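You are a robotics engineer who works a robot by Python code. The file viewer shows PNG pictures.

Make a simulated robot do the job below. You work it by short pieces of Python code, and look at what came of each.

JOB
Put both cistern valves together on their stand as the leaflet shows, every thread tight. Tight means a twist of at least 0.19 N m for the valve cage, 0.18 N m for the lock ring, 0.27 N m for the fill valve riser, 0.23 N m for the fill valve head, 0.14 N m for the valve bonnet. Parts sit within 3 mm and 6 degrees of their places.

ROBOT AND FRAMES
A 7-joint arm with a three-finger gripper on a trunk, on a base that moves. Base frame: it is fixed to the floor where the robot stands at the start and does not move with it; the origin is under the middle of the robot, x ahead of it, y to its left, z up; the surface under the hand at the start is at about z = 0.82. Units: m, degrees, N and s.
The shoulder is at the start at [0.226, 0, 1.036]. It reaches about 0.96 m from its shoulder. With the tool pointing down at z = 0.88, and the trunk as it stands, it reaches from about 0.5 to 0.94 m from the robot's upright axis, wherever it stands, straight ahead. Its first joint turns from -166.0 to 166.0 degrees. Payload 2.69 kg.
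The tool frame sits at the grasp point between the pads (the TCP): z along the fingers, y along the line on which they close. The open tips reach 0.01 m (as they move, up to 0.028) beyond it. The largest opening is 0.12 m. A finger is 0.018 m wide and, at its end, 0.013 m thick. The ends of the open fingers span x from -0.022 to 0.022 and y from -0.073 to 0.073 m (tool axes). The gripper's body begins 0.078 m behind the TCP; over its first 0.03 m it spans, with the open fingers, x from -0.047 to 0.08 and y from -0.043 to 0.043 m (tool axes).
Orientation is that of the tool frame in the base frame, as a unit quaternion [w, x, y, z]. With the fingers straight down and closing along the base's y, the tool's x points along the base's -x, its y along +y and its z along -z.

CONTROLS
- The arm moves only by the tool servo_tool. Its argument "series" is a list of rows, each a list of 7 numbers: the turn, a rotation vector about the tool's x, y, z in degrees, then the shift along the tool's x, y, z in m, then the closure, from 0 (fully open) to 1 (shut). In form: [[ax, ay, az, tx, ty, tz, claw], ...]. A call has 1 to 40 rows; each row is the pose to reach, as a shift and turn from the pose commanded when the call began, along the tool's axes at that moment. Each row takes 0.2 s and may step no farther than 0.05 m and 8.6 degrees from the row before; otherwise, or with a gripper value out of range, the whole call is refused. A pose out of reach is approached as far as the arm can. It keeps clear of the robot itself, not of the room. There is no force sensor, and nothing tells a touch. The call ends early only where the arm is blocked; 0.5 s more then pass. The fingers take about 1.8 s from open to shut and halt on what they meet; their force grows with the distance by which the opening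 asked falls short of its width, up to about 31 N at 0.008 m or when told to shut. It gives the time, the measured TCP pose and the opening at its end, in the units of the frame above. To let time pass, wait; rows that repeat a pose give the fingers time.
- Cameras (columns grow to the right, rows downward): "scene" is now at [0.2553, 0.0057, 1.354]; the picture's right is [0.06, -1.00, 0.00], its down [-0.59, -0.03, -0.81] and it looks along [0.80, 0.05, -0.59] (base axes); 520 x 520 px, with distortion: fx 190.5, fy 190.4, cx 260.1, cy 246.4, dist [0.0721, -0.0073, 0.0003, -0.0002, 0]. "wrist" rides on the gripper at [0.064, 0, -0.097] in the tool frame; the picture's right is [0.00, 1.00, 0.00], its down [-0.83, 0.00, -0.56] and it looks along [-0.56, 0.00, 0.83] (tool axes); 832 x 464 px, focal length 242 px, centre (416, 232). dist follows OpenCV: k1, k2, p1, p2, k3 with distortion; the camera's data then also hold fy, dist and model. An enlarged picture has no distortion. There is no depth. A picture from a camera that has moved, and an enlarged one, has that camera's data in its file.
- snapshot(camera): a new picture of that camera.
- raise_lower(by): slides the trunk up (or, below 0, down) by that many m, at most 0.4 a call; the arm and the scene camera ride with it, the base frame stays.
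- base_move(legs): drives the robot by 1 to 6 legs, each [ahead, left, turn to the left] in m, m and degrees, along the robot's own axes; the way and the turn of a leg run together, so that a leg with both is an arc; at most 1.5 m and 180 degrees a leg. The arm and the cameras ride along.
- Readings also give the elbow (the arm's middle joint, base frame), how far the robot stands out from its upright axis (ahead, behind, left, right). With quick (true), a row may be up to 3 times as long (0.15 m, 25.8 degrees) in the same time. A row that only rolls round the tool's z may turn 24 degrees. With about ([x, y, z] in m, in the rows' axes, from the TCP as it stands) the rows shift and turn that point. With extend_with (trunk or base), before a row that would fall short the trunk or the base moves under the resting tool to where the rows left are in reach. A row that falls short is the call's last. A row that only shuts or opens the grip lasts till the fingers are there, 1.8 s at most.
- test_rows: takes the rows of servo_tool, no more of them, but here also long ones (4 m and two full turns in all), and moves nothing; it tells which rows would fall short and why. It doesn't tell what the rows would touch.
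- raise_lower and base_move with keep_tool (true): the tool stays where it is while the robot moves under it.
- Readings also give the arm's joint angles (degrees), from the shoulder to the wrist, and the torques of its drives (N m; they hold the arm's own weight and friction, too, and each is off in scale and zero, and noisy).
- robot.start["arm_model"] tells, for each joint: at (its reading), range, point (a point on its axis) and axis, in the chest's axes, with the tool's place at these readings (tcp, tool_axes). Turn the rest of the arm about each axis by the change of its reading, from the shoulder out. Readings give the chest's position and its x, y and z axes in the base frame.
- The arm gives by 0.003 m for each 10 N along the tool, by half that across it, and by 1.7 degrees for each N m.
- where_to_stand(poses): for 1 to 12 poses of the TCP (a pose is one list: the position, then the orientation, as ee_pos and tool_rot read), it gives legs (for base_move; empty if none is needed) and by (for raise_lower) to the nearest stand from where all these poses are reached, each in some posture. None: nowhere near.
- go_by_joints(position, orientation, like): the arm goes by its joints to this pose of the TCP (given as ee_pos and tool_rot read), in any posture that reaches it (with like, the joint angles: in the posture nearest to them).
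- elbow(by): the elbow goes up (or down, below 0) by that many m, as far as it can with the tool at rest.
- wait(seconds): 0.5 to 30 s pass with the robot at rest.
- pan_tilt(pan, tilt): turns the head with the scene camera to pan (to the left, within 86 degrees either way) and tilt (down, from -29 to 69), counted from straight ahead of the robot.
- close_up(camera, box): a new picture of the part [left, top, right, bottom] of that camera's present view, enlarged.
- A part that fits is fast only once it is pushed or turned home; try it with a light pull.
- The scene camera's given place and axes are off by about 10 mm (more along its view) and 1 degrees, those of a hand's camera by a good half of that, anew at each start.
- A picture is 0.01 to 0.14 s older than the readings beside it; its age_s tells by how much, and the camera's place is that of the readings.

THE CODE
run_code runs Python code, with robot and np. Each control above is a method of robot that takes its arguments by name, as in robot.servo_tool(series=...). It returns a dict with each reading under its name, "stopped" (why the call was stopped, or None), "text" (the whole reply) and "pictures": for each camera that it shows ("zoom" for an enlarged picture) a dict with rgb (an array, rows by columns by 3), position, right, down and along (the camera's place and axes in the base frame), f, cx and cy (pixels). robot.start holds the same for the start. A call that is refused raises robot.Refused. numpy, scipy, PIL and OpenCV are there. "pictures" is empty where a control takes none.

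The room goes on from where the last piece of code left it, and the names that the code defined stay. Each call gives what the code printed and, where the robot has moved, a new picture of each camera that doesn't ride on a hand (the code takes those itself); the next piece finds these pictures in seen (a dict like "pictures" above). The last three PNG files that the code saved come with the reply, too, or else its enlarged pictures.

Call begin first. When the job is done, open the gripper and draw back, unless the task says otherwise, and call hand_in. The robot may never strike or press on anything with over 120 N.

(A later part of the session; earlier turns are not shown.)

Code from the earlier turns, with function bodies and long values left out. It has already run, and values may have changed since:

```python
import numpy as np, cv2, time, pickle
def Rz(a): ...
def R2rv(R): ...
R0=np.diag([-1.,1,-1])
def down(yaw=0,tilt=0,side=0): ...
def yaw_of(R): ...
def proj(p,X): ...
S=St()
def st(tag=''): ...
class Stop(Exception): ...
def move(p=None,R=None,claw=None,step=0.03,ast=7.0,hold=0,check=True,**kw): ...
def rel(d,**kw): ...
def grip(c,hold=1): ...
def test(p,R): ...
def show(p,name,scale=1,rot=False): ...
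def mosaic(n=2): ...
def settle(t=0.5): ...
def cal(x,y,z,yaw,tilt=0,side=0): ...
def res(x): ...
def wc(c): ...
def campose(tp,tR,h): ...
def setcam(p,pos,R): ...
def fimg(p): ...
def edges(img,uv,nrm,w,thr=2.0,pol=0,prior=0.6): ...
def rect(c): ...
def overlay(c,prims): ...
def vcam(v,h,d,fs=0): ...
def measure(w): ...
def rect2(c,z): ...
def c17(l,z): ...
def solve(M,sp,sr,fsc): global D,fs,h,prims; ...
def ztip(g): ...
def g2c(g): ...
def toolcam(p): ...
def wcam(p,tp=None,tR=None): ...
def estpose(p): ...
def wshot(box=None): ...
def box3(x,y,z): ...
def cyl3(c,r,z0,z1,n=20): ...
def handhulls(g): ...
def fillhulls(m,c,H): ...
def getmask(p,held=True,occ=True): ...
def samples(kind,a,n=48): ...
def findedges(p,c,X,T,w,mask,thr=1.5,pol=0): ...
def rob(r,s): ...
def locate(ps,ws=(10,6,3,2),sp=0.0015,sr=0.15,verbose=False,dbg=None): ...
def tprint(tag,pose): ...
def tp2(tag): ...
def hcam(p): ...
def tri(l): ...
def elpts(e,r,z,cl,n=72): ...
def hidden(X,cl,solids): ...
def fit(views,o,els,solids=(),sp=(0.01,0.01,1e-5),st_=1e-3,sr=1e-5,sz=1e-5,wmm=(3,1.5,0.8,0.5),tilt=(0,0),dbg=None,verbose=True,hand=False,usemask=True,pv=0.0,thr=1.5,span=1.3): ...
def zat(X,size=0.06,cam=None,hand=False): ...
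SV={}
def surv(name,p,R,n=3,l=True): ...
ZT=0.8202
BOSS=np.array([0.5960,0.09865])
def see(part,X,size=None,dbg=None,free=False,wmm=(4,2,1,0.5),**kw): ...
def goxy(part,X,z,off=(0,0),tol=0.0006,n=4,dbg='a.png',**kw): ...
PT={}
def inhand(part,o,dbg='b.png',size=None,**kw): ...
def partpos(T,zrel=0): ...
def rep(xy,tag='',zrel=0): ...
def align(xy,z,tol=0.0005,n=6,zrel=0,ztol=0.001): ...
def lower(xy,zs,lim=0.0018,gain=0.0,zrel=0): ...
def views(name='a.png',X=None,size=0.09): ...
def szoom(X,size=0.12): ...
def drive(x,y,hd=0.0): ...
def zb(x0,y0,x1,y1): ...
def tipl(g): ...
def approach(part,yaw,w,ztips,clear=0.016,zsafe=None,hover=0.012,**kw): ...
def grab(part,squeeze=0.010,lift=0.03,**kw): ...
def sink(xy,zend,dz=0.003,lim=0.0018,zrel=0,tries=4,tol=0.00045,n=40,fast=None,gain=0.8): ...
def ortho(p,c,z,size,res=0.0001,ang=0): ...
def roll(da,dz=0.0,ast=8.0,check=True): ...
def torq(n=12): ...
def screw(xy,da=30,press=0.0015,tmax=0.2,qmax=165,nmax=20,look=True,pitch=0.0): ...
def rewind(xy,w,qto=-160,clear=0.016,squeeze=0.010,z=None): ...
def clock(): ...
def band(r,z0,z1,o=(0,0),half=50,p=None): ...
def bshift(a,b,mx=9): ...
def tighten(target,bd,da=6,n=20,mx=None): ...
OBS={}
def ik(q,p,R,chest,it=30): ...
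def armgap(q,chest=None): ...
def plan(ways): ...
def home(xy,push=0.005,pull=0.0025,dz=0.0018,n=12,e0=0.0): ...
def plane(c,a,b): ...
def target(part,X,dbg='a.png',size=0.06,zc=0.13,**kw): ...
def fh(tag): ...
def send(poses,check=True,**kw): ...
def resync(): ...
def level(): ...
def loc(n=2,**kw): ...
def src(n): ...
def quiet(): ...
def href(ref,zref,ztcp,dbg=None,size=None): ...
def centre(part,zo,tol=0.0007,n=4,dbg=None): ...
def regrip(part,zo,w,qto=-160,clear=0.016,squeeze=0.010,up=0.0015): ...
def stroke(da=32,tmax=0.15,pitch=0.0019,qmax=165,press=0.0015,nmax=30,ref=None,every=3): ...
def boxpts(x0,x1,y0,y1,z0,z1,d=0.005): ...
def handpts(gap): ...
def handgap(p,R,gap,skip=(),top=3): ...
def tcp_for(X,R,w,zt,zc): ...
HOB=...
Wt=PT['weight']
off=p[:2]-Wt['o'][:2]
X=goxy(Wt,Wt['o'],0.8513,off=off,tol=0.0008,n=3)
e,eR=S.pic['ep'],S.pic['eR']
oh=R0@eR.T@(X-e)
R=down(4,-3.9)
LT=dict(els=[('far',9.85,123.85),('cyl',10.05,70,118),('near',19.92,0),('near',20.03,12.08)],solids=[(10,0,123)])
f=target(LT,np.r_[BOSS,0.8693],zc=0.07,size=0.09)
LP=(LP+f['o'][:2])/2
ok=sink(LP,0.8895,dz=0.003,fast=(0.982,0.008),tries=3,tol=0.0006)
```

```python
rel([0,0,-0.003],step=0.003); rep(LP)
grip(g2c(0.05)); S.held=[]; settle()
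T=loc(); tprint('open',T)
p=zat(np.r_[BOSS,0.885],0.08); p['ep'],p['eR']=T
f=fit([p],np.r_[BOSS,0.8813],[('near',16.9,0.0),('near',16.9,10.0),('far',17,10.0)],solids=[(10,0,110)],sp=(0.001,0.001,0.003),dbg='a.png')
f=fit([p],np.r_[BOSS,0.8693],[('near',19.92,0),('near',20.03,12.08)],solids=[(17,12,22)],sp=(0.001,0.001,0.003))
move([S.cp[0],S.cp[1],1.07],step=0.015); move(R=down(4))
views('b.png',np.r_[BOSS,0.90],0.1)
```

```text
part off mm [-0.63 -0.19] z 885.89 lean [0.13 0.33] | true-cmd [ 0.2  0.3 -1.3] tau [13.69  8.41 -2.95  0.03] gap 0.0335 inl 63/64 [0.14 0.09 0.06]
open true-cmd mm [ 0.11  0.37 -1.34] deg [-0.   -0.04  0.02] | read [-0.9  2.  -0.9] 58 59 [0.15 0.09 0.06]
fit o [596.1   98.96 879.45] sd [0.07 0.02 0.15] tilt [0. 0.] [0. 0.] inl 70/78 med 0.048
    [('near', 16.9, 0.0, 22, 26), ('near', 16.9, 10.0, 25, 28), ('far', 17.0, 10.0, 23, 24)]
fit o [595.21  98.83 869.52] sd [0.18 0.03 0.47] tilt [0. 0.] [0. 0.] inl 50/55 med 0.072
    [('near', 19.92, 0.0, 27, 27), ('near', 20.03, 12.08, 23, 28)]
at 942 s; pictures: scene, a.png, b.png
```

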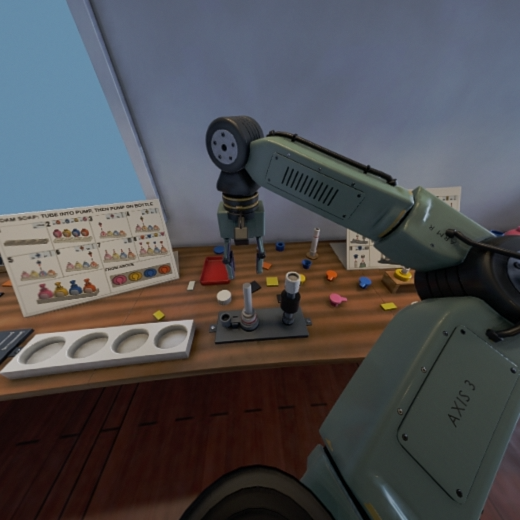

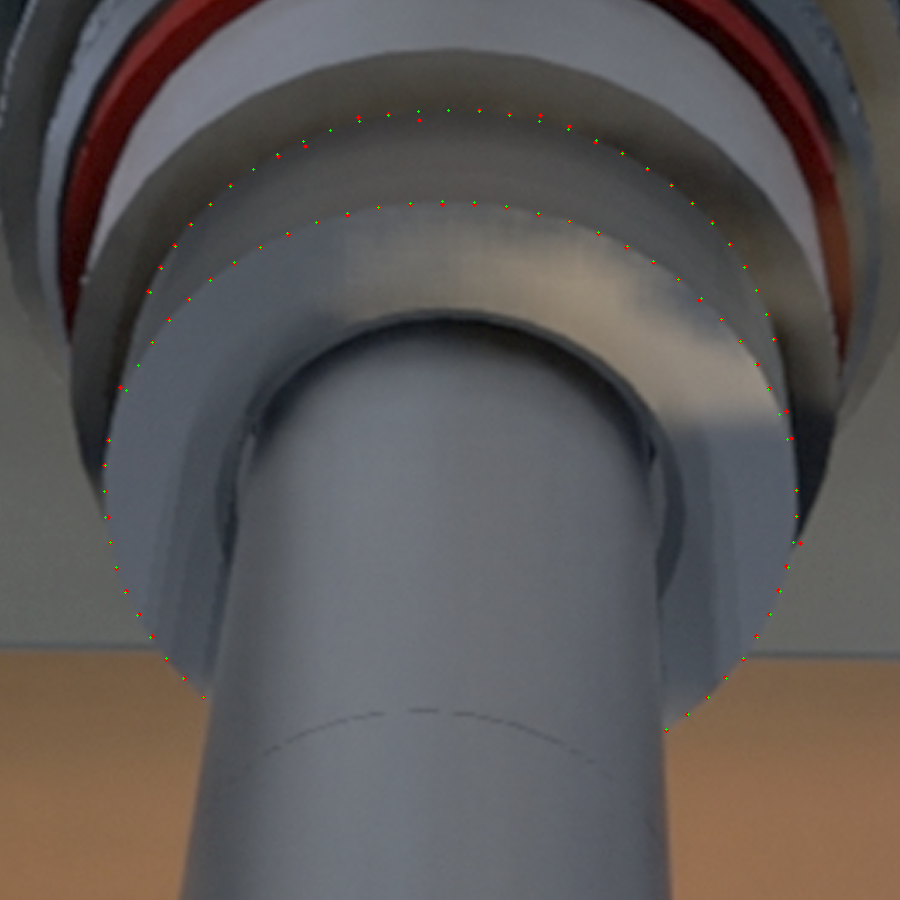

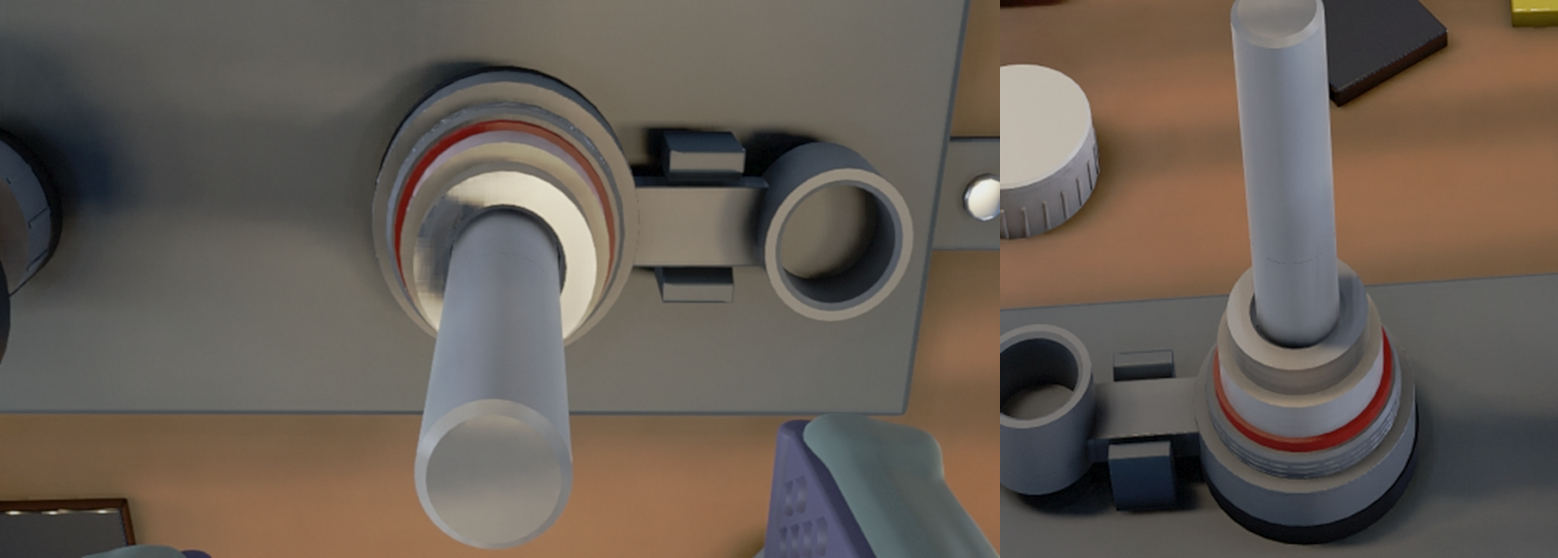

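```python
code='''
def hover(part,R,w,zt,clear=0.014,zsafe=1.02,up=0.012,zc=None,skip=(),**kw):
    "come down over the part (the hand may lean); zt: lowest tip corner over its foot"
    top=max(max(e[2:]) for e in part['els'])*1e-3; X=part['o'].copy(); zc=(zt+top)/2 if zc is None else zc
    p=tcp_for(X,R,w,zt,zc); off=p[:2]-X[:2]; zh=p[2]-zt+top+up
    print('hand gap',handgap(p,R,w+clear,skip=skip)); w_=plan([(np.r_[p[:2],max(zsafe,zh)],R),(p,R)])
    if w_[0]<0.015: raise Stop('arm too near')
    move([p[0],p[1],max(zsafe,zh)],R,claw=g2c(w+clear))
    if zsafe>zh+0.05:
        move([p[0],p[1],zh+0.04],step=0.02); X=goxy(part,X,zh+0.04,off=off,tol=0.002,n=2,dbg=None,**kw); rel([0,0,-0.04],step=0.012)
    else: move([p[0],p[1],zh],step=0.015)
    X=goxy(part,X,zh,off=off,tol=0.0012,n=3,**kw); part.update(o=X,zg=p[2],zh=zh,off=off,w=w); print('q',S.q)
def take(part,squeeze=0.010,lift=0.03,st_=1.0,**kw):
    rel([0,0,part['zg']+0.0007-part['zh']],step=0.008)
    X=goxy(part,part['o'],part['zg'],off=part['off'],tol=0.0008,n=3,dbg=None,**kw); part['o']=X; e,eR=S.pic['ep'],S.pic['eR']
    oh=R0@eR.T@(X-e); ax=R0@eR.T@[0,0,1]; tl=(-np.degrees(ax[1]),np.degrees(ax[0])); print('expected in hand',np.round(oh*1e3,2),np.round(tl,2))
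    grip(g2c(max(0,part['w']-squeeze))); print('gap',S.gap)
    rel([0,0,lift],step=0.008); st()
    return inhand(part,oh,tilt=tl,st_=st_)
'''
open('lib22.py','w').write(code); exec(code)
S.occ.append(cyl3(BOSS,0.0175,0.88,0.891))
drive(0.125,-0.15,0)
B=PT['bfloat']; B['els']=[('far',20.0,28.0),('near',19.9,0.0),('near',19.9,28.0)]; B['solids']=[(19.7,0,27)]
move([0.88,-0.04,1.05],down(4,-4))
hover(B,down(4,-4),0.040,0.008,skip=('bfloat',))
views('b.png',B['o']+[0,0,0.03],0.12)
```

```text
base [0.1255, -0.1448, 0.4] stop None tcp [ 0.7214 -0.1059  1.0689] yaw 4.5 [0.641, 0.306, 0.306, 0.328]
hand gap [(0.0103, 'wrist', 'wall'), (0.0131, 'rear', 'wall'), (0.0267, 'flange', 'wall')]
  at [ 0.984 -0.026  1.02 ] q [  21.  108.  -82.   59.   99. -103.   37.] err 0.000 gap (0.108, 'upper', 'fill')
  at [ 0.984 -0.026  0.858] q [ 25.  96. -88.  71.  92. -90.  42.] err 0.000 gap (0.083, 'fore', 'oft')
  worst (0.083, 'fore', 'oft')
fit o [985.35 -25.74 820.2 ] sd [0.05 0.02 0.  ] tilt [0. 0.] [0. 0.] inl 92/94 med 0.025
    [('far', 20.04, 28.0, 41, 41), ('near', 19.94, 0.0, 27, 27), ('near', 20.01, 28.0, 24, 26)]
  offset mm [-0.15  0.15  1.11]
fit o [985.49 -25.34 820.2 ] sd [0.05 0.02 0.  ] tilt [0. 0.] [0. 0.] inl 94/98 med 0.026
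    [('far', 19.88, 28.0, 42, 42), ('near', 19.8, 0.0, 27, 28), ('near', 19.91, 28.0, 25, 28)]
  offset mm [-0.39  1.43 -0.35]
fit o [984.57 -25.54 820.2 ] sd [0.05 0.02 0.  ] tilt [0. 0.] [0. 0.] inl 93/96 med 0.022
    [('far', 19.88, 28.0, 41, 41), ('near', 19.8, 0.0, 27, 27), ('near', 19.9, 28.0, 25, 28)]
  offset mm [-0.39  0.25  0.56]
q [ 24.5  97.9 -86.6  69.5  93.4 -92.9  41.6]
at 951 s; pictures: scene, a.png, b.png
```

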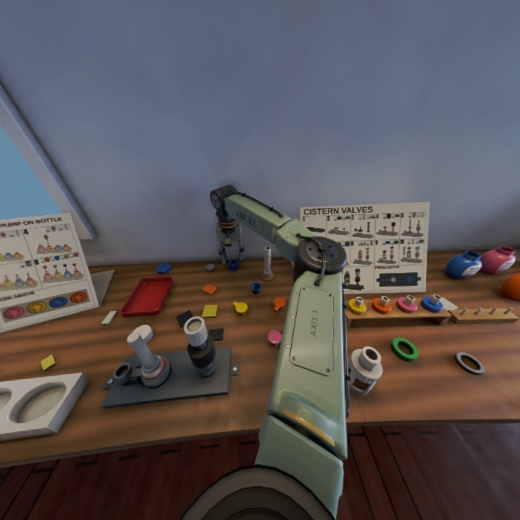

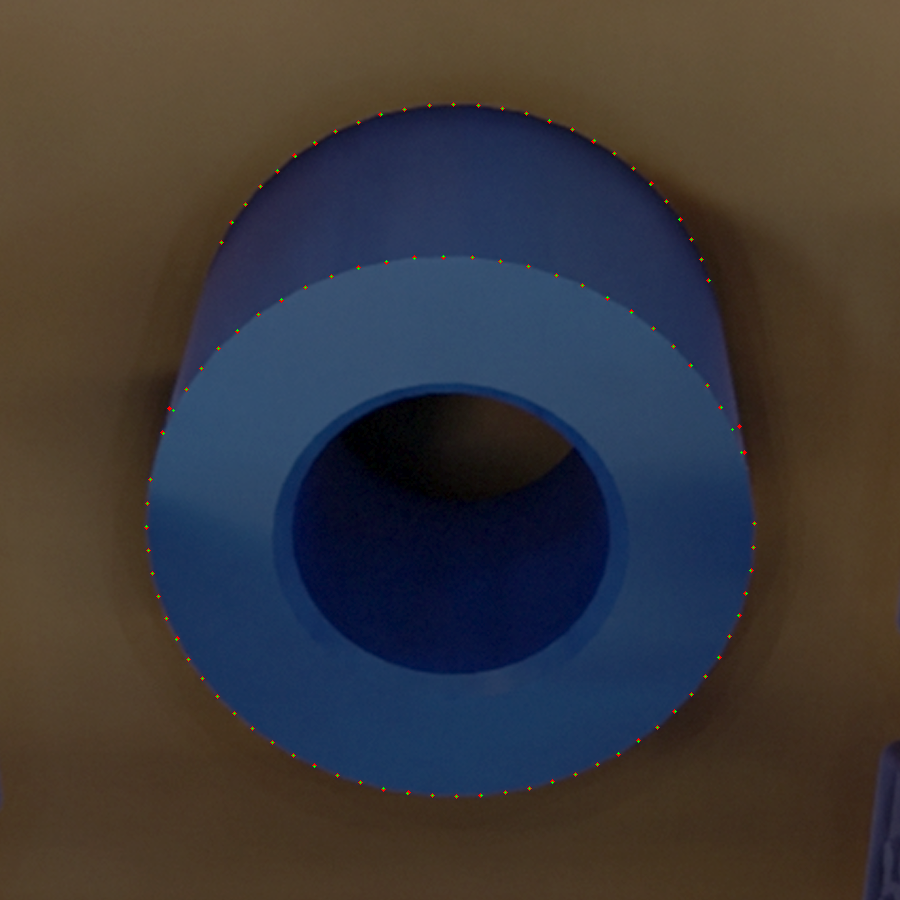

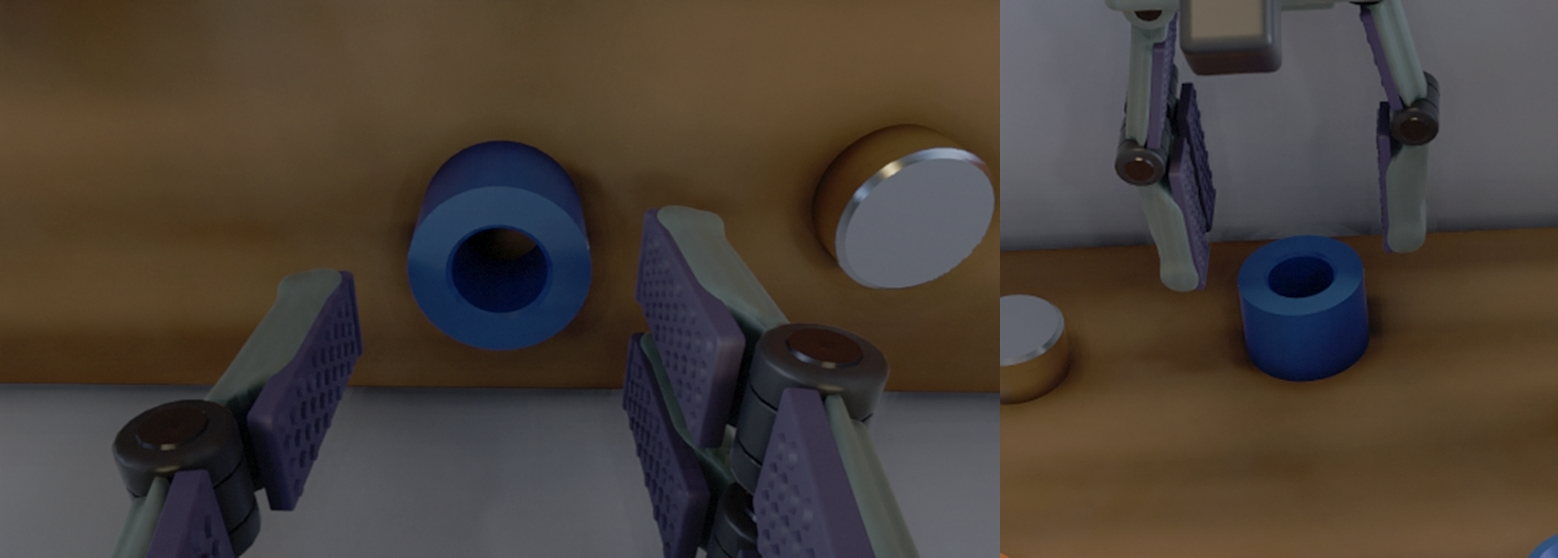

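```python
f=take(B,st_=2.0)
move([S.cp[0]-0.01,S.cp[1],1.0],step=0.02); move([0.86,-0.06,1.075])
HOB.pop('bfloat')
drive(0.0,0.06,0)
f=inhand(B,S.ho,tilt=tuple(S.ht),st_=2)
```

```text
fit o [984.31 -25.66 820.2 ] sd [0.05 0.02 0.  ] tilt [0. 0.] [0. 0.] inl 93/96 med 0.024
    [('far', 19.79, 28.0, 41, 41), ('near', 19.68, 0.0, 26, 27), ('near', 19.84, 28.0, 26, 28)]
  offset mm [-1.04 -1.1   1.08]
fit o [985.4 -25.6 820.2] sd [0.05 0.02 0.  ] tilt [0. 0.] [0. 0.] inl 92/97 med 0.023
    [('far', 19.89, 28.0, 41, 41), ('near', 19.85, 0.0, 25, 28), ('near', 19.94, 28.0, 26, 28)]
  offset mm [ 0.63  0.02 -1.16]
fit o [985.08 -25.73 820.2 ] sd [0.05 0.02 0.  ] tilt [0. 0.] [0. 0.] inl 93/97 med 0.023
    [('far', 19.88, 28.0, 41, 41), ('near', 19.8, 0.0, 25, 28), ('near', 19.92, 28.0, 27, 28)]
  offset mm [ 0.52 -0.04 -0.18]
expected in hand [ -0.74   0.03 -38.15] [0.17 3.97]
gap 0.0393
 t=956 p [ 0.9828 -0.0262  0.8867] yaw 4.0 err mm [-0.3 -0.2 -1.7] deg [-0.25 -0.14  0.  ] gap 0.0393 q [ 24.9  97.  -86.1  70.3  92.5 -93.1  41.9] stop None
fit o [ -0.55   0.34 -38.52] sd [0.05 0.04 0.09] tilt [0.11 4.05] [0.12 0.08] inl 75/75 med 0.014
    [('far', 20.0, 28.0, 25, 25), ('near', 19.9, 0.0, 28, 28), ('near', 19.9, 28.0, 22, 22)]
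base [0.0088, 0.0613, 0.3] stop None tcp [0.7403 0.1451 1.0753] yaw 4.0 [0.774, 0.306, 0.306, 0.306]
fit o [ -0.41   0.33 -38.64] sd [0.06 0.05 0.09] tilt [0.08 3.98] [0.12 0.08] inl 75/75 med 0.020
    [('far', 20.0, 28.0, 25, 25), ('near', 19.9, 0.0, 28, 28), ('near', 19.9, 28.0, 22, 22)]
at 962 s; pictures: scene, b.png
```

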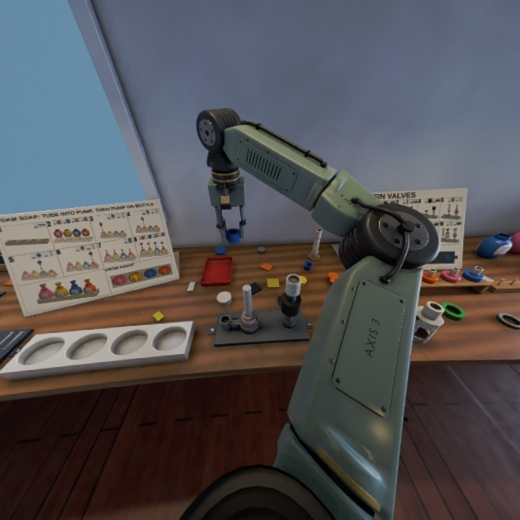

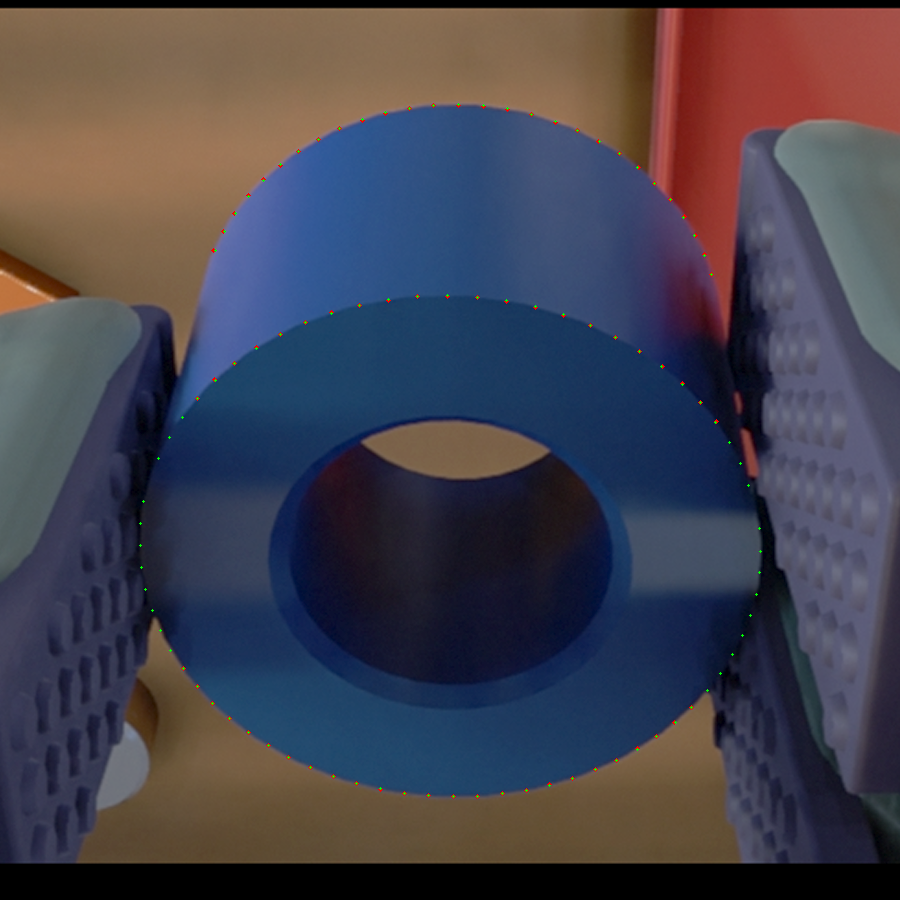

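```python
R=down(4,-4.0)
move([BOSS[0]-0.002,BOSS[1],1.08],R); settle(); resync(); rep(BOSS)
LT2=dict(els=[('far',9.85,123.85),('cyl',10.05,70,118),('near',19.92,0),('near',20.03,11.5)],solids=[(10,0,123),(17,11,21)])
f=target(LT2,np.r_[BOSS,0.8690],zc=0.1,size=0.09,dbg=None)
LP=f['o'][:2].copy()
align(LP,1.004,tol=0.0007)
f=target(LT2,np.r_[BOSS,0.8690],zc=0.07,size=0.09,dbg=None)
LP=(LP+f['o'][:2])/2; print(LP)
ok=sink(LP,0.888,dz=0.003,fast=(0.980,0.007),tries=0,tol=0.0006); print(ok)
views('b.png',np.r_[BOSS,0.90],0.1)
```

```text
part off mm [-0.73 -0.5 ] z 1042.92 lean [0.03 0.12] | true-cmd [1.1 2.4 1.4] tau [12.76  6.97 -5.19  0.04] gap 0.0393 inl 73/109 [0.17 0.16 0.13]
fit o [596.32 100.06 869.  ] sd [0.07 0.02 0.41] tilt [0. 0.] [0. 0.] inl 70/85 med 0.053
    [('far', 9.85, 123.85, 0, 1), ('cyl', 10.05, 70.0, 32, 32), ('near', 19.92, 0.0, 15, 26), ('near', 20.03, 11.5, 23, 26)]
align part off mm [-1.05 -1.92] z 1042.92 lean [0.03 0.12] | true-cmd [1.1 2.4 1.4] tau [12.76  6.97 -5.19  0.04] gap 0.0393 inl 73/109 [0.17 0.16 0.13]
align part off mm [-0.18  1.7 ] z 1003.48 lean [ 0.04 -0.4 ] | true-cmd [0.9 3.7 0.9] tau [13.71  7.98 -4.91  0.02] gap 0.0393 inl 67/110 [0.17 0.14 0.11]
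align part off mm [0.85 1.05] z 1003.60 lean [ 0.03 -0.34] | true-cmd [1.7 4.8 0.5] tau [13.42  7.68 -4.23 -0.1 ] gap 0.0393 inl 68/112 [0.15 0.14 0.11]
align part off mm [0.85 0.46] z 1004.07 lean [ 0.03 -0.33] | true-cmd [2.4 5.1 0.9] tau [13.34  7.13 -4.32  0.07] gap 0.0393 inl 71/111 [0.15 0.14 0.11]
align part off mm [-0.07 -0.54] z 1003.91 lean [ 0.04 -0.38] | true-cmd [2.2 4.4 0.8] tau [13.53  8.11 -4.7  -0.01] gap 0.0393 inl 67/111 [0.15 0.14 0.11]
fit o [596.09  99.82 869.11] sd [0.09 0.03 0.44] tilt [0. 0.] [0. 0.] inl 56/65 med 0.113
    [('far', 9.85, 123.85, 0, 0), ('cyl', 10.05, 70.0, 13, 13), ('near', 19.92, 0.0, 26, 26), ('near', 20.03, 11.5, 17, 26)]
[0.5962 0.0999]
to 1000.9 part off mm [-0.2  -0.41] z 1001.75 lean [ 0.04 -0.31] | true-cmd [1.9 4.5 1.6] tau [12.94  7.86 -4.22 -0.02] gap 0.0393 inl 58/102 [0.16 0.14 0.11]
to 997.9 part off mm [-1.25 -0.35] z 998.44 lean [ 0.05 -0.24] | true-cmd [0.9 4.6 1.3] tau [12.94  7.37 -4.34  0.07] gap 0.0393 inl 66/103 [0.16 0.14 0.11]
to 994.9 part off mm [ 0.41 -0.69] z 995.79 lean [ 0.09 -0.32] | true-cmd [1.6 4.2 1.6] tau [12.97  7.88 -4.53 -0.1 ] gap 0.0393 inl 72/103 [0.16 0.14 0.11]
to 991.9 part off mm [-0.54  0.32] z 992.22 lean [ 0.07 -0.31] | true-cmd [0.6 4.6 1.1] tau [13.45  7.43 -4.62  0.03] gap 0.0393 inl 64/101 [0.17 0.14 0.11]
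to 988.9 part off mm [-0.75  0.54] z 988.07 lean [ 0.06 -0.34] | true-cmd [ 0.4  4.8 -0.1] tau [13.37  7.78 -4.42 -0.09] gap 0.0393 inl 61/100 [0.19 0.14 0.11]
to 985.9 part off mm [-0.84  0.42] z 985.70 lean [ 0.05 -0.33] | true-cmd [-0.3  4.7  0.5] tau [13.3   8.12 -4.3   0.05] gap 0.0393 inl 69/99 [0.16 0.13 0.1 ]
to 982.9 part off mm [1.59 0.11] z 982.90 lean [ 0.07 -0.35] | true-cmd [1.5 4.4 0.8] tau [13.25  7.59 -5.1  -0.05] gap 0.0393 inl 62/101 [0.17 0.13 0.11]
to 979.9 part off mm [-0.4   0.43] z 979.58 lean [ 0.06 -0.3 ] | true-cmd [0.8 4.8 0.4] tau [12.84  7.42 -4.42  0.04] gap 0.0393 inl 64/100 [0.16 0.13 0.1 ]
to 972.9 part off mm [-0.49  0.32] z 972.54 lean [ 0.08 -0.35] | true-cmd [0.7 4.6 0.4] tau [12.51  7.5  -4.6  -0.04] gap 0.0393 inl 62/96 [0.16 0.13 0.1 ]
to 965.9 part off mm [0.45 0.97] z 966.69 lean [ 0.03 -0.34] | true-cmd [1.6 5.3 1.5] tau [12.53  8.09 -4.65  0.03] gap 0.0393 inl 58/90 [0.16 0.13 0.1 ]
to 958.9 part off mm [ 0.32 -1.22] z 958.08 lean [ 0.01 -0.41] | true-cmd [ 1.4  3.8 -0.1] tau [12.65  7.68 -4.4  -0.08] gap 0.0393 inl 91/97 [0.13 0.12 0.08]
to 951.9 part off mm [ 0.56 -0.15] z 951.15 lean [ 0.03 -0.35] | true-cmd [1.7 3.9 0. ] tau [12.96  8.   -3.84  0.02] gap 0.0393 inl 82/91 [0.16 0.12 0.08]
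to 944.9 part off mm [ 0.33 -0.26] z 944.20 lean [ 0.08 -0.29] | true-cmd [1.5 3.9 0.1] tau [13.05  8.   -4.18  0.  ] gap 0.0393 inl 83/89 [0.15 0.12 0.08]
to 937.9 part off mm [0.91 0.73] z 937.15 lean [ 0.04 -0.3 ] | true-cmd [2.1 4.9 0. ] tau [12.84  8.05 -4.2   0.  ] gap 0.0393 inl 86/89 [0.13 0.11 0.07]
to 930.9 part off mm [ 0.2 -0.4] z 928.93 lean [ 0.04 -0.3 ] | true-cmd [ 2.1  4.3 -1.2] tau [13.05  8.22 -4.01  0.04] gap 0.0393 inl 78/78 [0.14 0.11 0.07]
to 923.9 part off mm [-0.62 -0.5 ] z 922.86 lean [ 0.05 -0.36] | true-cmd [ 1.3  4.2 -0.3] tau [13.08  7.87 -3.44 -0.04] gap 0.0393 inl 75/77 [0.14 0.11 0.07]
to 916.9 part off mm [-0.38 -0.37] z 914.21 lean [ 0.02 -0.34] | true-cmd [ 1.   4.3 -1.9] tau [12.91  8.07 -4.    0.01] gap 0.0393 inl 71/73 [0.13 0.1  0.07]
to 909.9 part off mm [-0.03  0.07] z 908.39 lean [ 0.03 -0.27] | true-cmd [ 1.3  4.8 -0.8] tau [13.09  8.32 -3.94  0.1 ] gap 0.0393 inl 65/65 [0.14 0.1  0.07]
to 902.9 part off mm [-0.01 -1.  ] z 901.45 lean [ 0.02 -0.26] | true-cmd [ 1.4  3.7 -0.7] tau [12.24  8.05 -3.87  0.05] gap 0.0393 inl 68/68 [0.14 0.1  0.06]
to 895.9 part off mm [ 0.26 -0.69] z 895.87 lean [ 0.02 -0.36] | true-cmd [1.6 3.2 0.7] tau [12.82  8.33 -3.29 -0.06] gap 0.0393 inl 68/68 [0.13 0.1  0.06]
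to 888.9 part off mm [0.55 0.15] z 889.29 lean [ 0.05 -0.12] | true-cmd [1.9 3.6 1.1] tau [13.47  7.46 -4.02 -0.08] gap 0.0393 inl 67/67 [0.13 0.1  0.06]
to 888.0 part off mm [0.44 0.15] z 889.27 lean [ 0.08 -0.01] | true-cmd [1.8 3.7 2. ] tau [12.19  6.55 -2.32 -0.08] gap 0.0393 inl 68/68 [0.13 0.1  0.06]
True
at 984 s; pictures: scene, b.png
```

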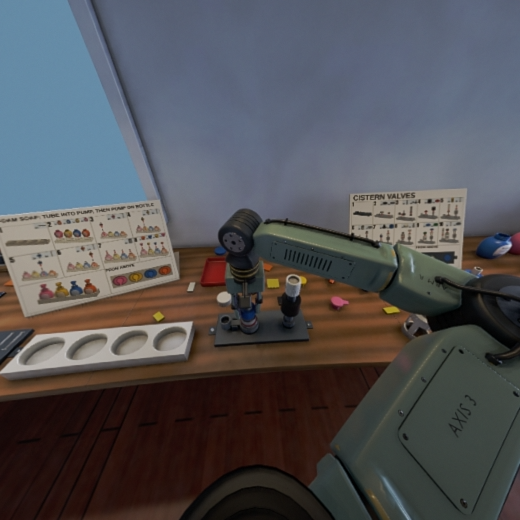

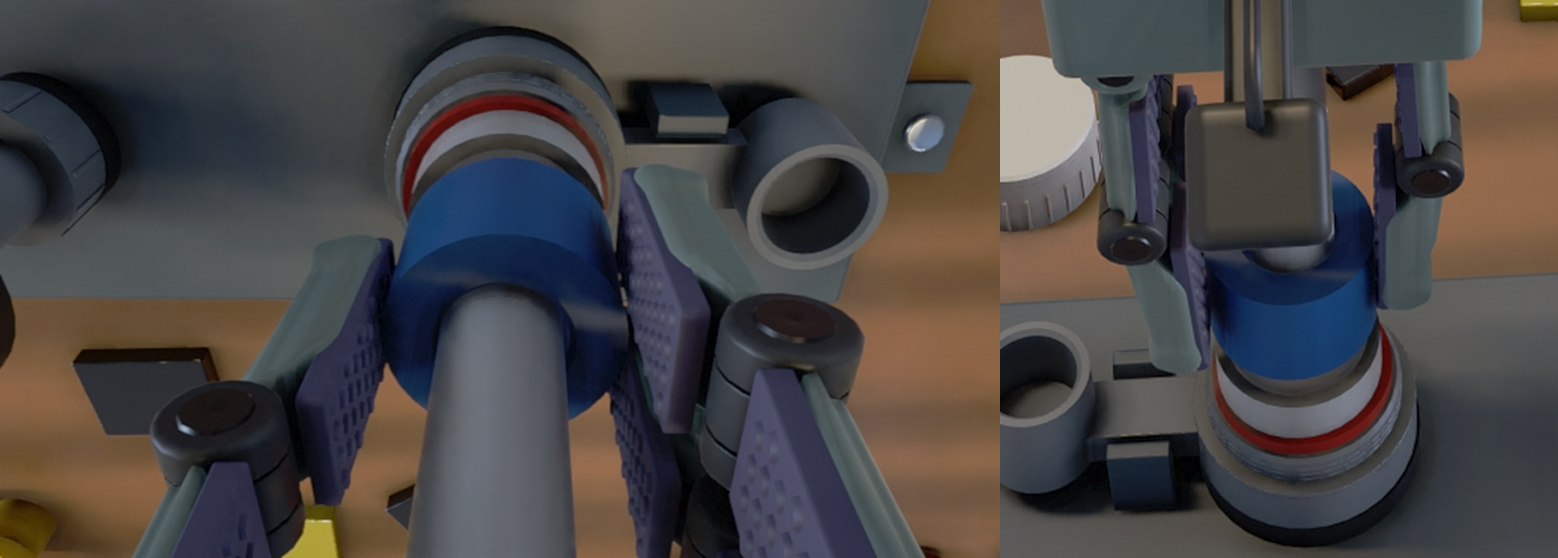

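```python
rel([0,0,0.001]); grip(g2c(0.056)); S.held=[]
move([S.cp[0],S.cp[1],1.08],step=0.015); S.occ.append(cyl3(BOSS,0.0205,0.889,0.918))
move([0.57,0.10,1.08],down(4)); settle(); resync(); st(); print(S.r['elbow'])
views('b.png',np.r_[BOSS,0.91],0.13)
drive(-0.02,1.19,0)
print(PT['dia'], armgap(S.q))
```

```text
t=989 p [0.5726 0.1055 1.0792] yaw 3.9 err mm [0.2 0.9 0.6] deg [-0.04 -0.1  -0.12] gap 0.0562 q [  59.5  112.6  -56.6  115.5  126.6 -106.6   65. ] stop None
[0.4234, -0.2009, 1.1859]
base [-0.0228, 1.2019, 0.2] stop None tcp [0.5449 1.248  1.0784] yaw 3.8 [0.614, 0.306, 0.306, 0.328]
{'els': [('far', np.float64(5.87), np.float64(16.22)), ('near', np.float64(12.82), np.float64(0.0)), ('far', np.float64(12.87), np.float64(2.63))], 'o': array([0.827 , 0.8929, 0.8202])} (0.335, 'upper', 'leafL5')
at 999 s; pictures: scene, b.png
```

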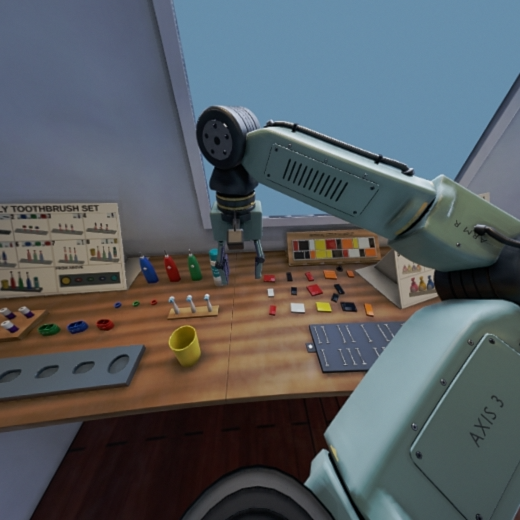

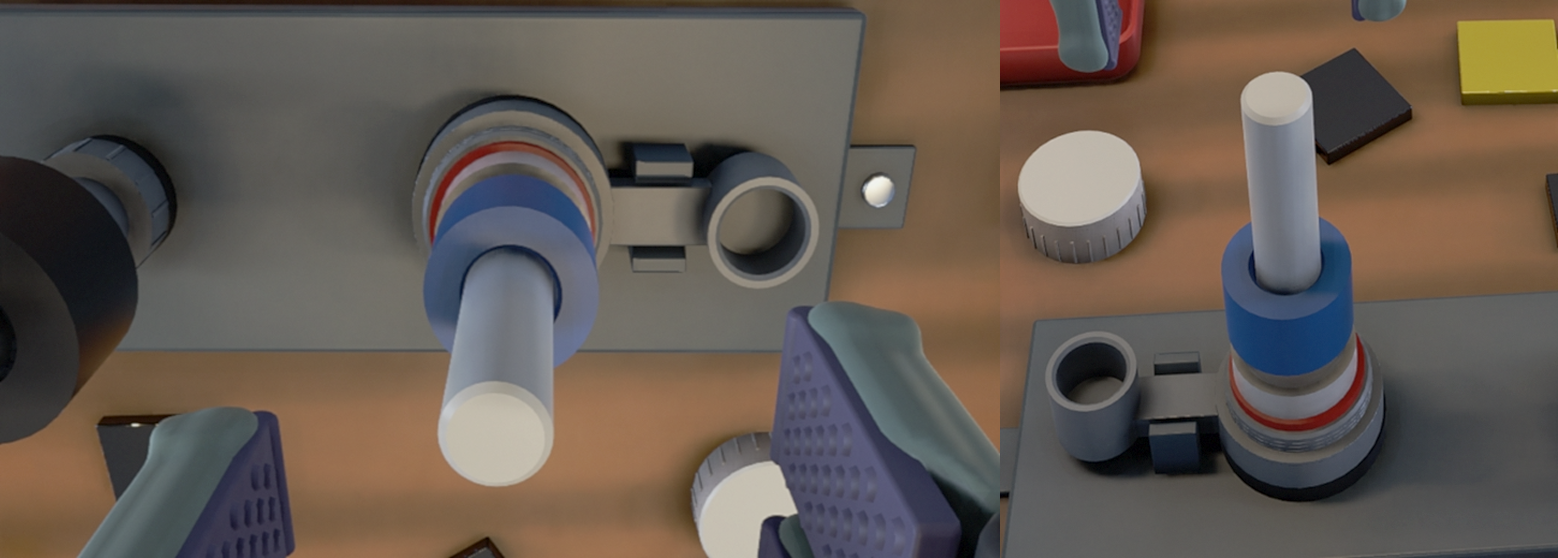

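```python
D=PT['dia']; D['els']=[('far',5.87,16.22),('near',12.82,0.0),('far',12.87,2.63)]
HOB.update({k:v for k,v in OBS.items() if k.startswith('leaf')})
R=down(5)
w_=plan([([0.66,1.05,1.05],R),([0.76,0.93,0.97],R),([0.827,0.893,0.90],R),([0.827,0.893,0.858],R)])
print(handgap(np.array([0.827,0.893,0.858]),R,0.03))
move([0.66,1.05,1.05],R,claw=g2c(0.03)); move([0.74,0.95,0.98]); print(S.q,armgap(S.q),S.r['elbow'])
m=estpose(mosaic(3)); SV['d1']=m; show(m['rgb'],'a.png',0.6)
views('b.png',D['o'],0.2)
```

```text
at [0.66 1.05 1.05] q [  67.  103.  -64.   94.  106. -114.   29.] err 0.000 gap (0.232, 'wrist', 'leafL7')
  at [0.76 0.93 0.97] q [  59.   98.  -74.   66.   91. -108.    3.] err 0.000 gap (0.065, 'wrist', 'leafL7')
  at [0.827 0.893 0.9  ] q [  46.   95.  -80.   38.   85. -100.  -12.] err 0.000 gap (0.028, 'fore', 'leafL7')
  at [0.827 0.893 0.858] q [ 47.  92. -81.  42.  84. -97. -11.] err 0.000 gap (0.018, 'fore', 'leafL7')
  worst (0.018, 'fore', 'leafL7')
[(0.0182, 'wrist', 'leafT0'), (0.0213, 'wrist', 'leafL7'), (0.0242, 'body', 'leafT0')]
[  63.4  102.8  -78.8   73.1   99.7 -104.6    7.5] (0.089, 'wrist', 'leafL7') [0.3944, 0.9069, 1.1195]
at 1002 s; pictures: scene, a.png, b.png
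```

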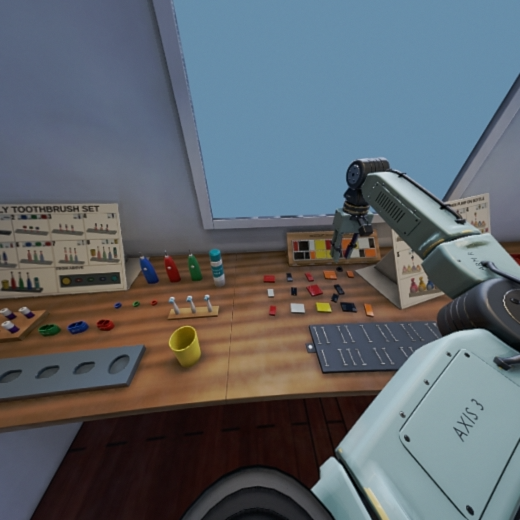

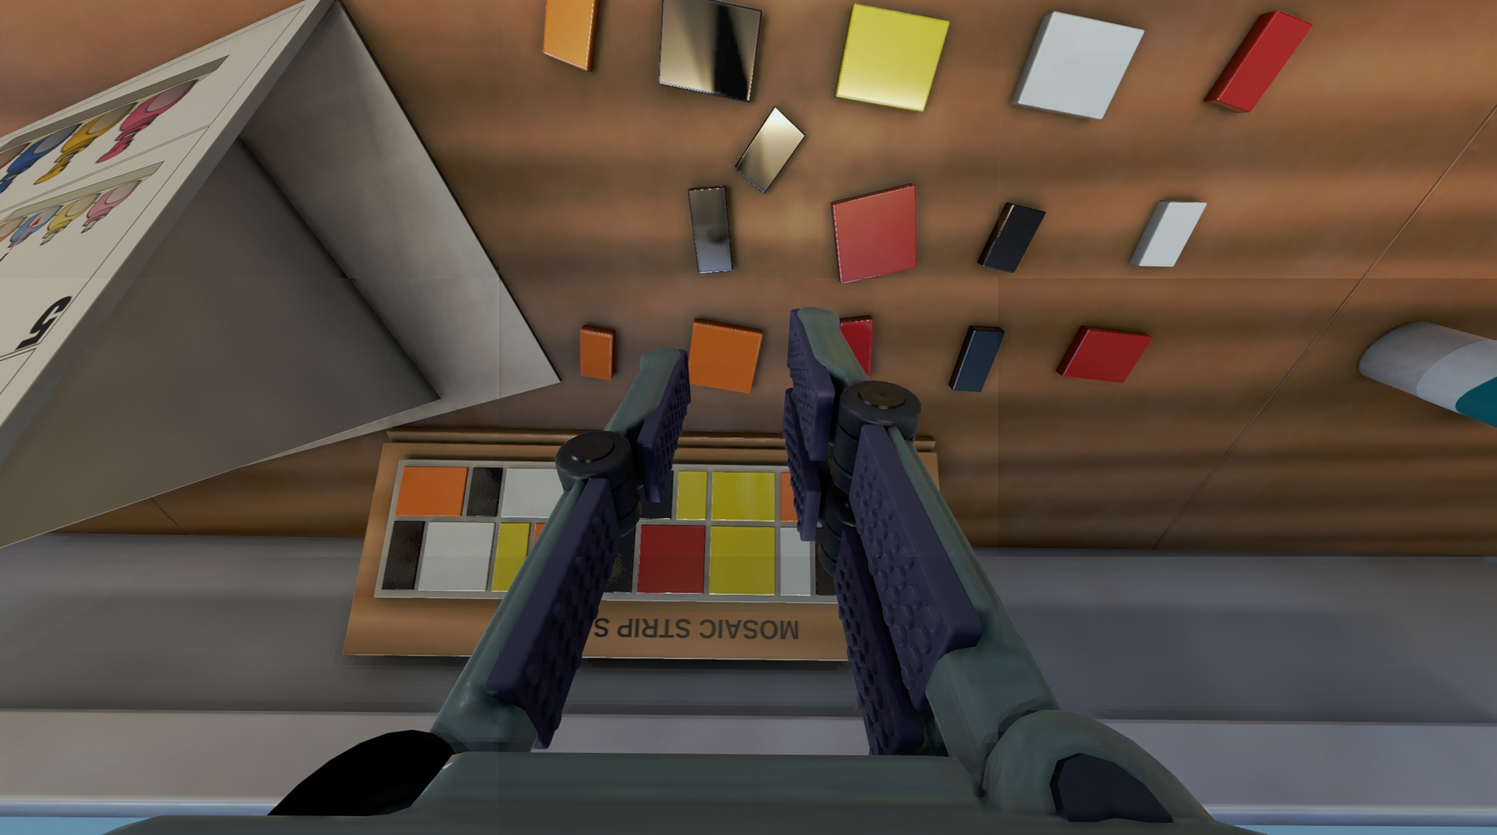

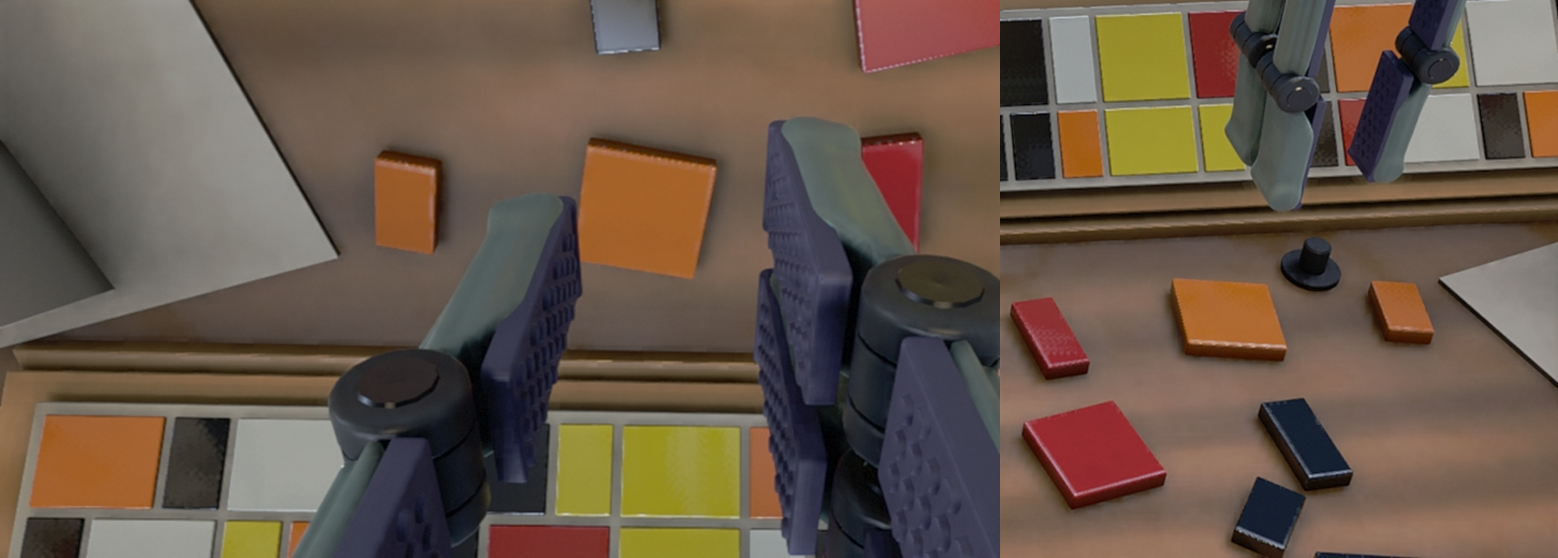

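```python
c=wcam(SV['d1']); A=np.array([0.645,0.767,0.82]); Bq=np.array([0.781,0.826,1.093])
im=SV['d1']['rgb'].copy()
for t in np.linspace(0,1,30):
    u=np.ravel(proj(c,A+(Bq-A)*t)); 
    if np.abs(u).max()<5000: cv2.circle(im,(int(u[0]),int(u[1])),6,(255,0,0),-1)
show(im[:,:1250],'a.png',0.5)
move([0.80,0.915,0.93],step=0.02); print(S.q,armgap(S.q),S.r['elbow'],handgap(S.p,S.R,0.03))
s=szoom(Bq,0.3); im=s['rgb'].copy()
for t in np.linspace(0,1,30):
    u=np.ravel(proj(s,A+(Bq-A)*t)); cv2.circle(im,(int(u[0]),int(u[1])),2,(255,0,0),-1)
show(im,'b.png',1.5)
X,e=see(D,D['o'],dbg='c.png',wmm=(6,3,1.5,0.6))
```

```text
[  53.2   98.9  -82.8   53.3   93.1 -101.4   -3.6] (0.042, 'wrist', 'leafL7') [0.4467, 0.9427, 1.094] [(0.0381, 'wrist', 'leafL7'), (0.0394, 'wrist', 'leafT0'), (0.0403, 'body', 'leafL7')]
fit o [828.21 892.64 820.2 ] sd [0.12 0.06 0.  ] tilt [0. 0.] [0. 0.] inl 28/54 med 0.183
    [('far', 5.62, 16.22, 8, 12), ('near', 12.72, 0.0, 10, 25), ('far', 13.14, 2.63, 10, 17)]
at 1004 s; pictures: scene, a.png, b.png, c.png
```

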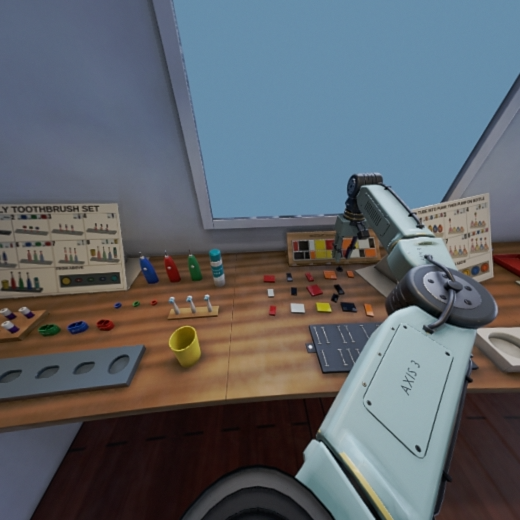

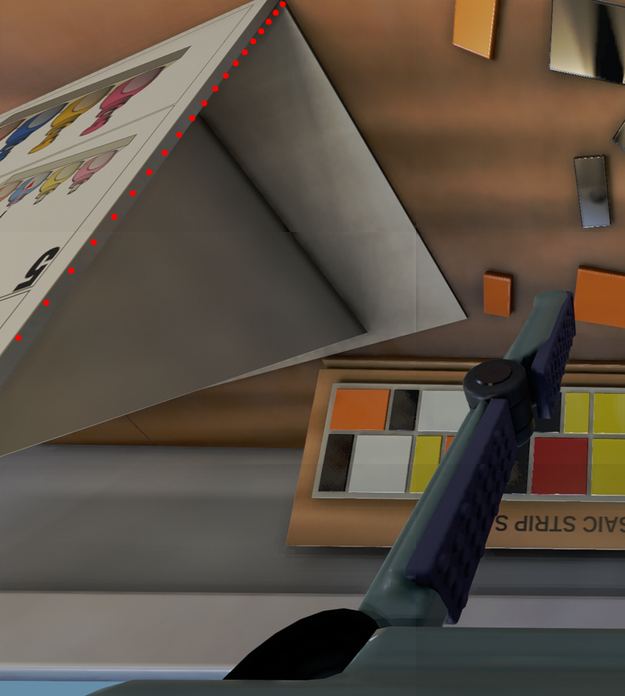

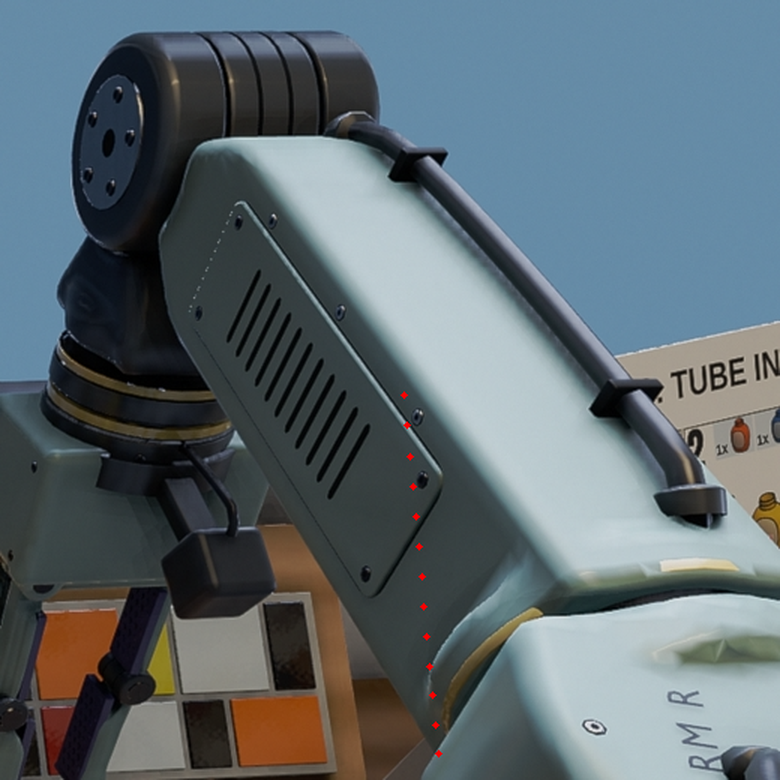

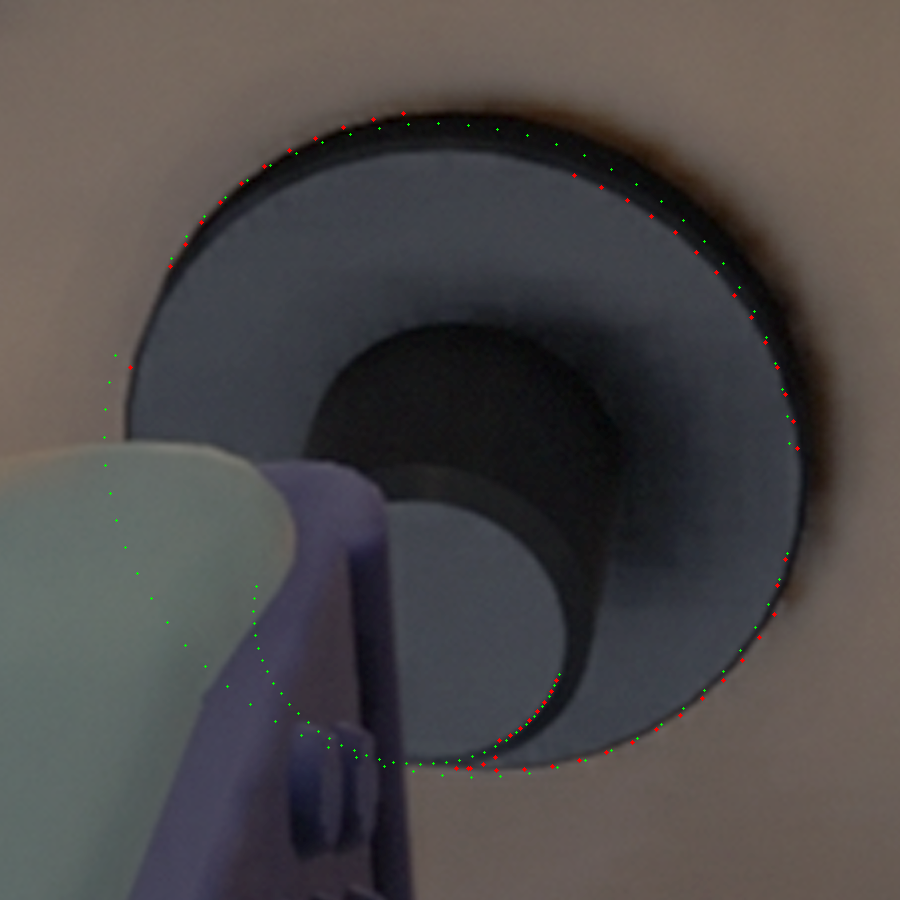

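```python
p1=S.pic
move([0.8255,0.8935,0.895],step=0.012); print(S.q,armgap(S.q),S.r['elbow']); st()
p2=zat(D['o']+[0,0,0.008],0.055)
f=fit([p1,p2],[0.8275,0.8933,ZT],[('all',5.0,17.0),('all',12.5,3.0),('near',12.9,0),('near',6,3.0)],solids=[(5.8,0,16)],sr=0.0005,sz=[0.001,0.0005,1e-5,0.0005],pv=0.0007,wmm=(1.5,1,0.6,0.4),dbg='a.png')
```

```text
[ 46.9  96.4 -84.3  39.9  89.9 -98.9 -11.4] (0.026, 'fore', 'leafL7') [0.474, 0.9685, 1.0763]
 t=1005 p [0.8252 0.894  0.8957] yaw 5.0 err mm [-0.3  0.5  0.7] deg [0.22 0.24 0.04] gap 0.0299 q [ 46.9  96.4 -84.3  39.9  89.9 -98.9 -11.4] stop None
fit o [827.64 893.35 820.2 ] sd [0.54 0.5  0.  ] tilt [0. 0.] [0. 0.] inl 196/260 med 0.066
    [('all', 5.55, 17.88, 49, 77), ('all', 12.95, 3.34, 87, 112), ('near', 12.76, 0.0, 42, 48), ('near', 5.66, 2.44, 18, 23)]
at 1005 s; pictures: scene, a.png
```

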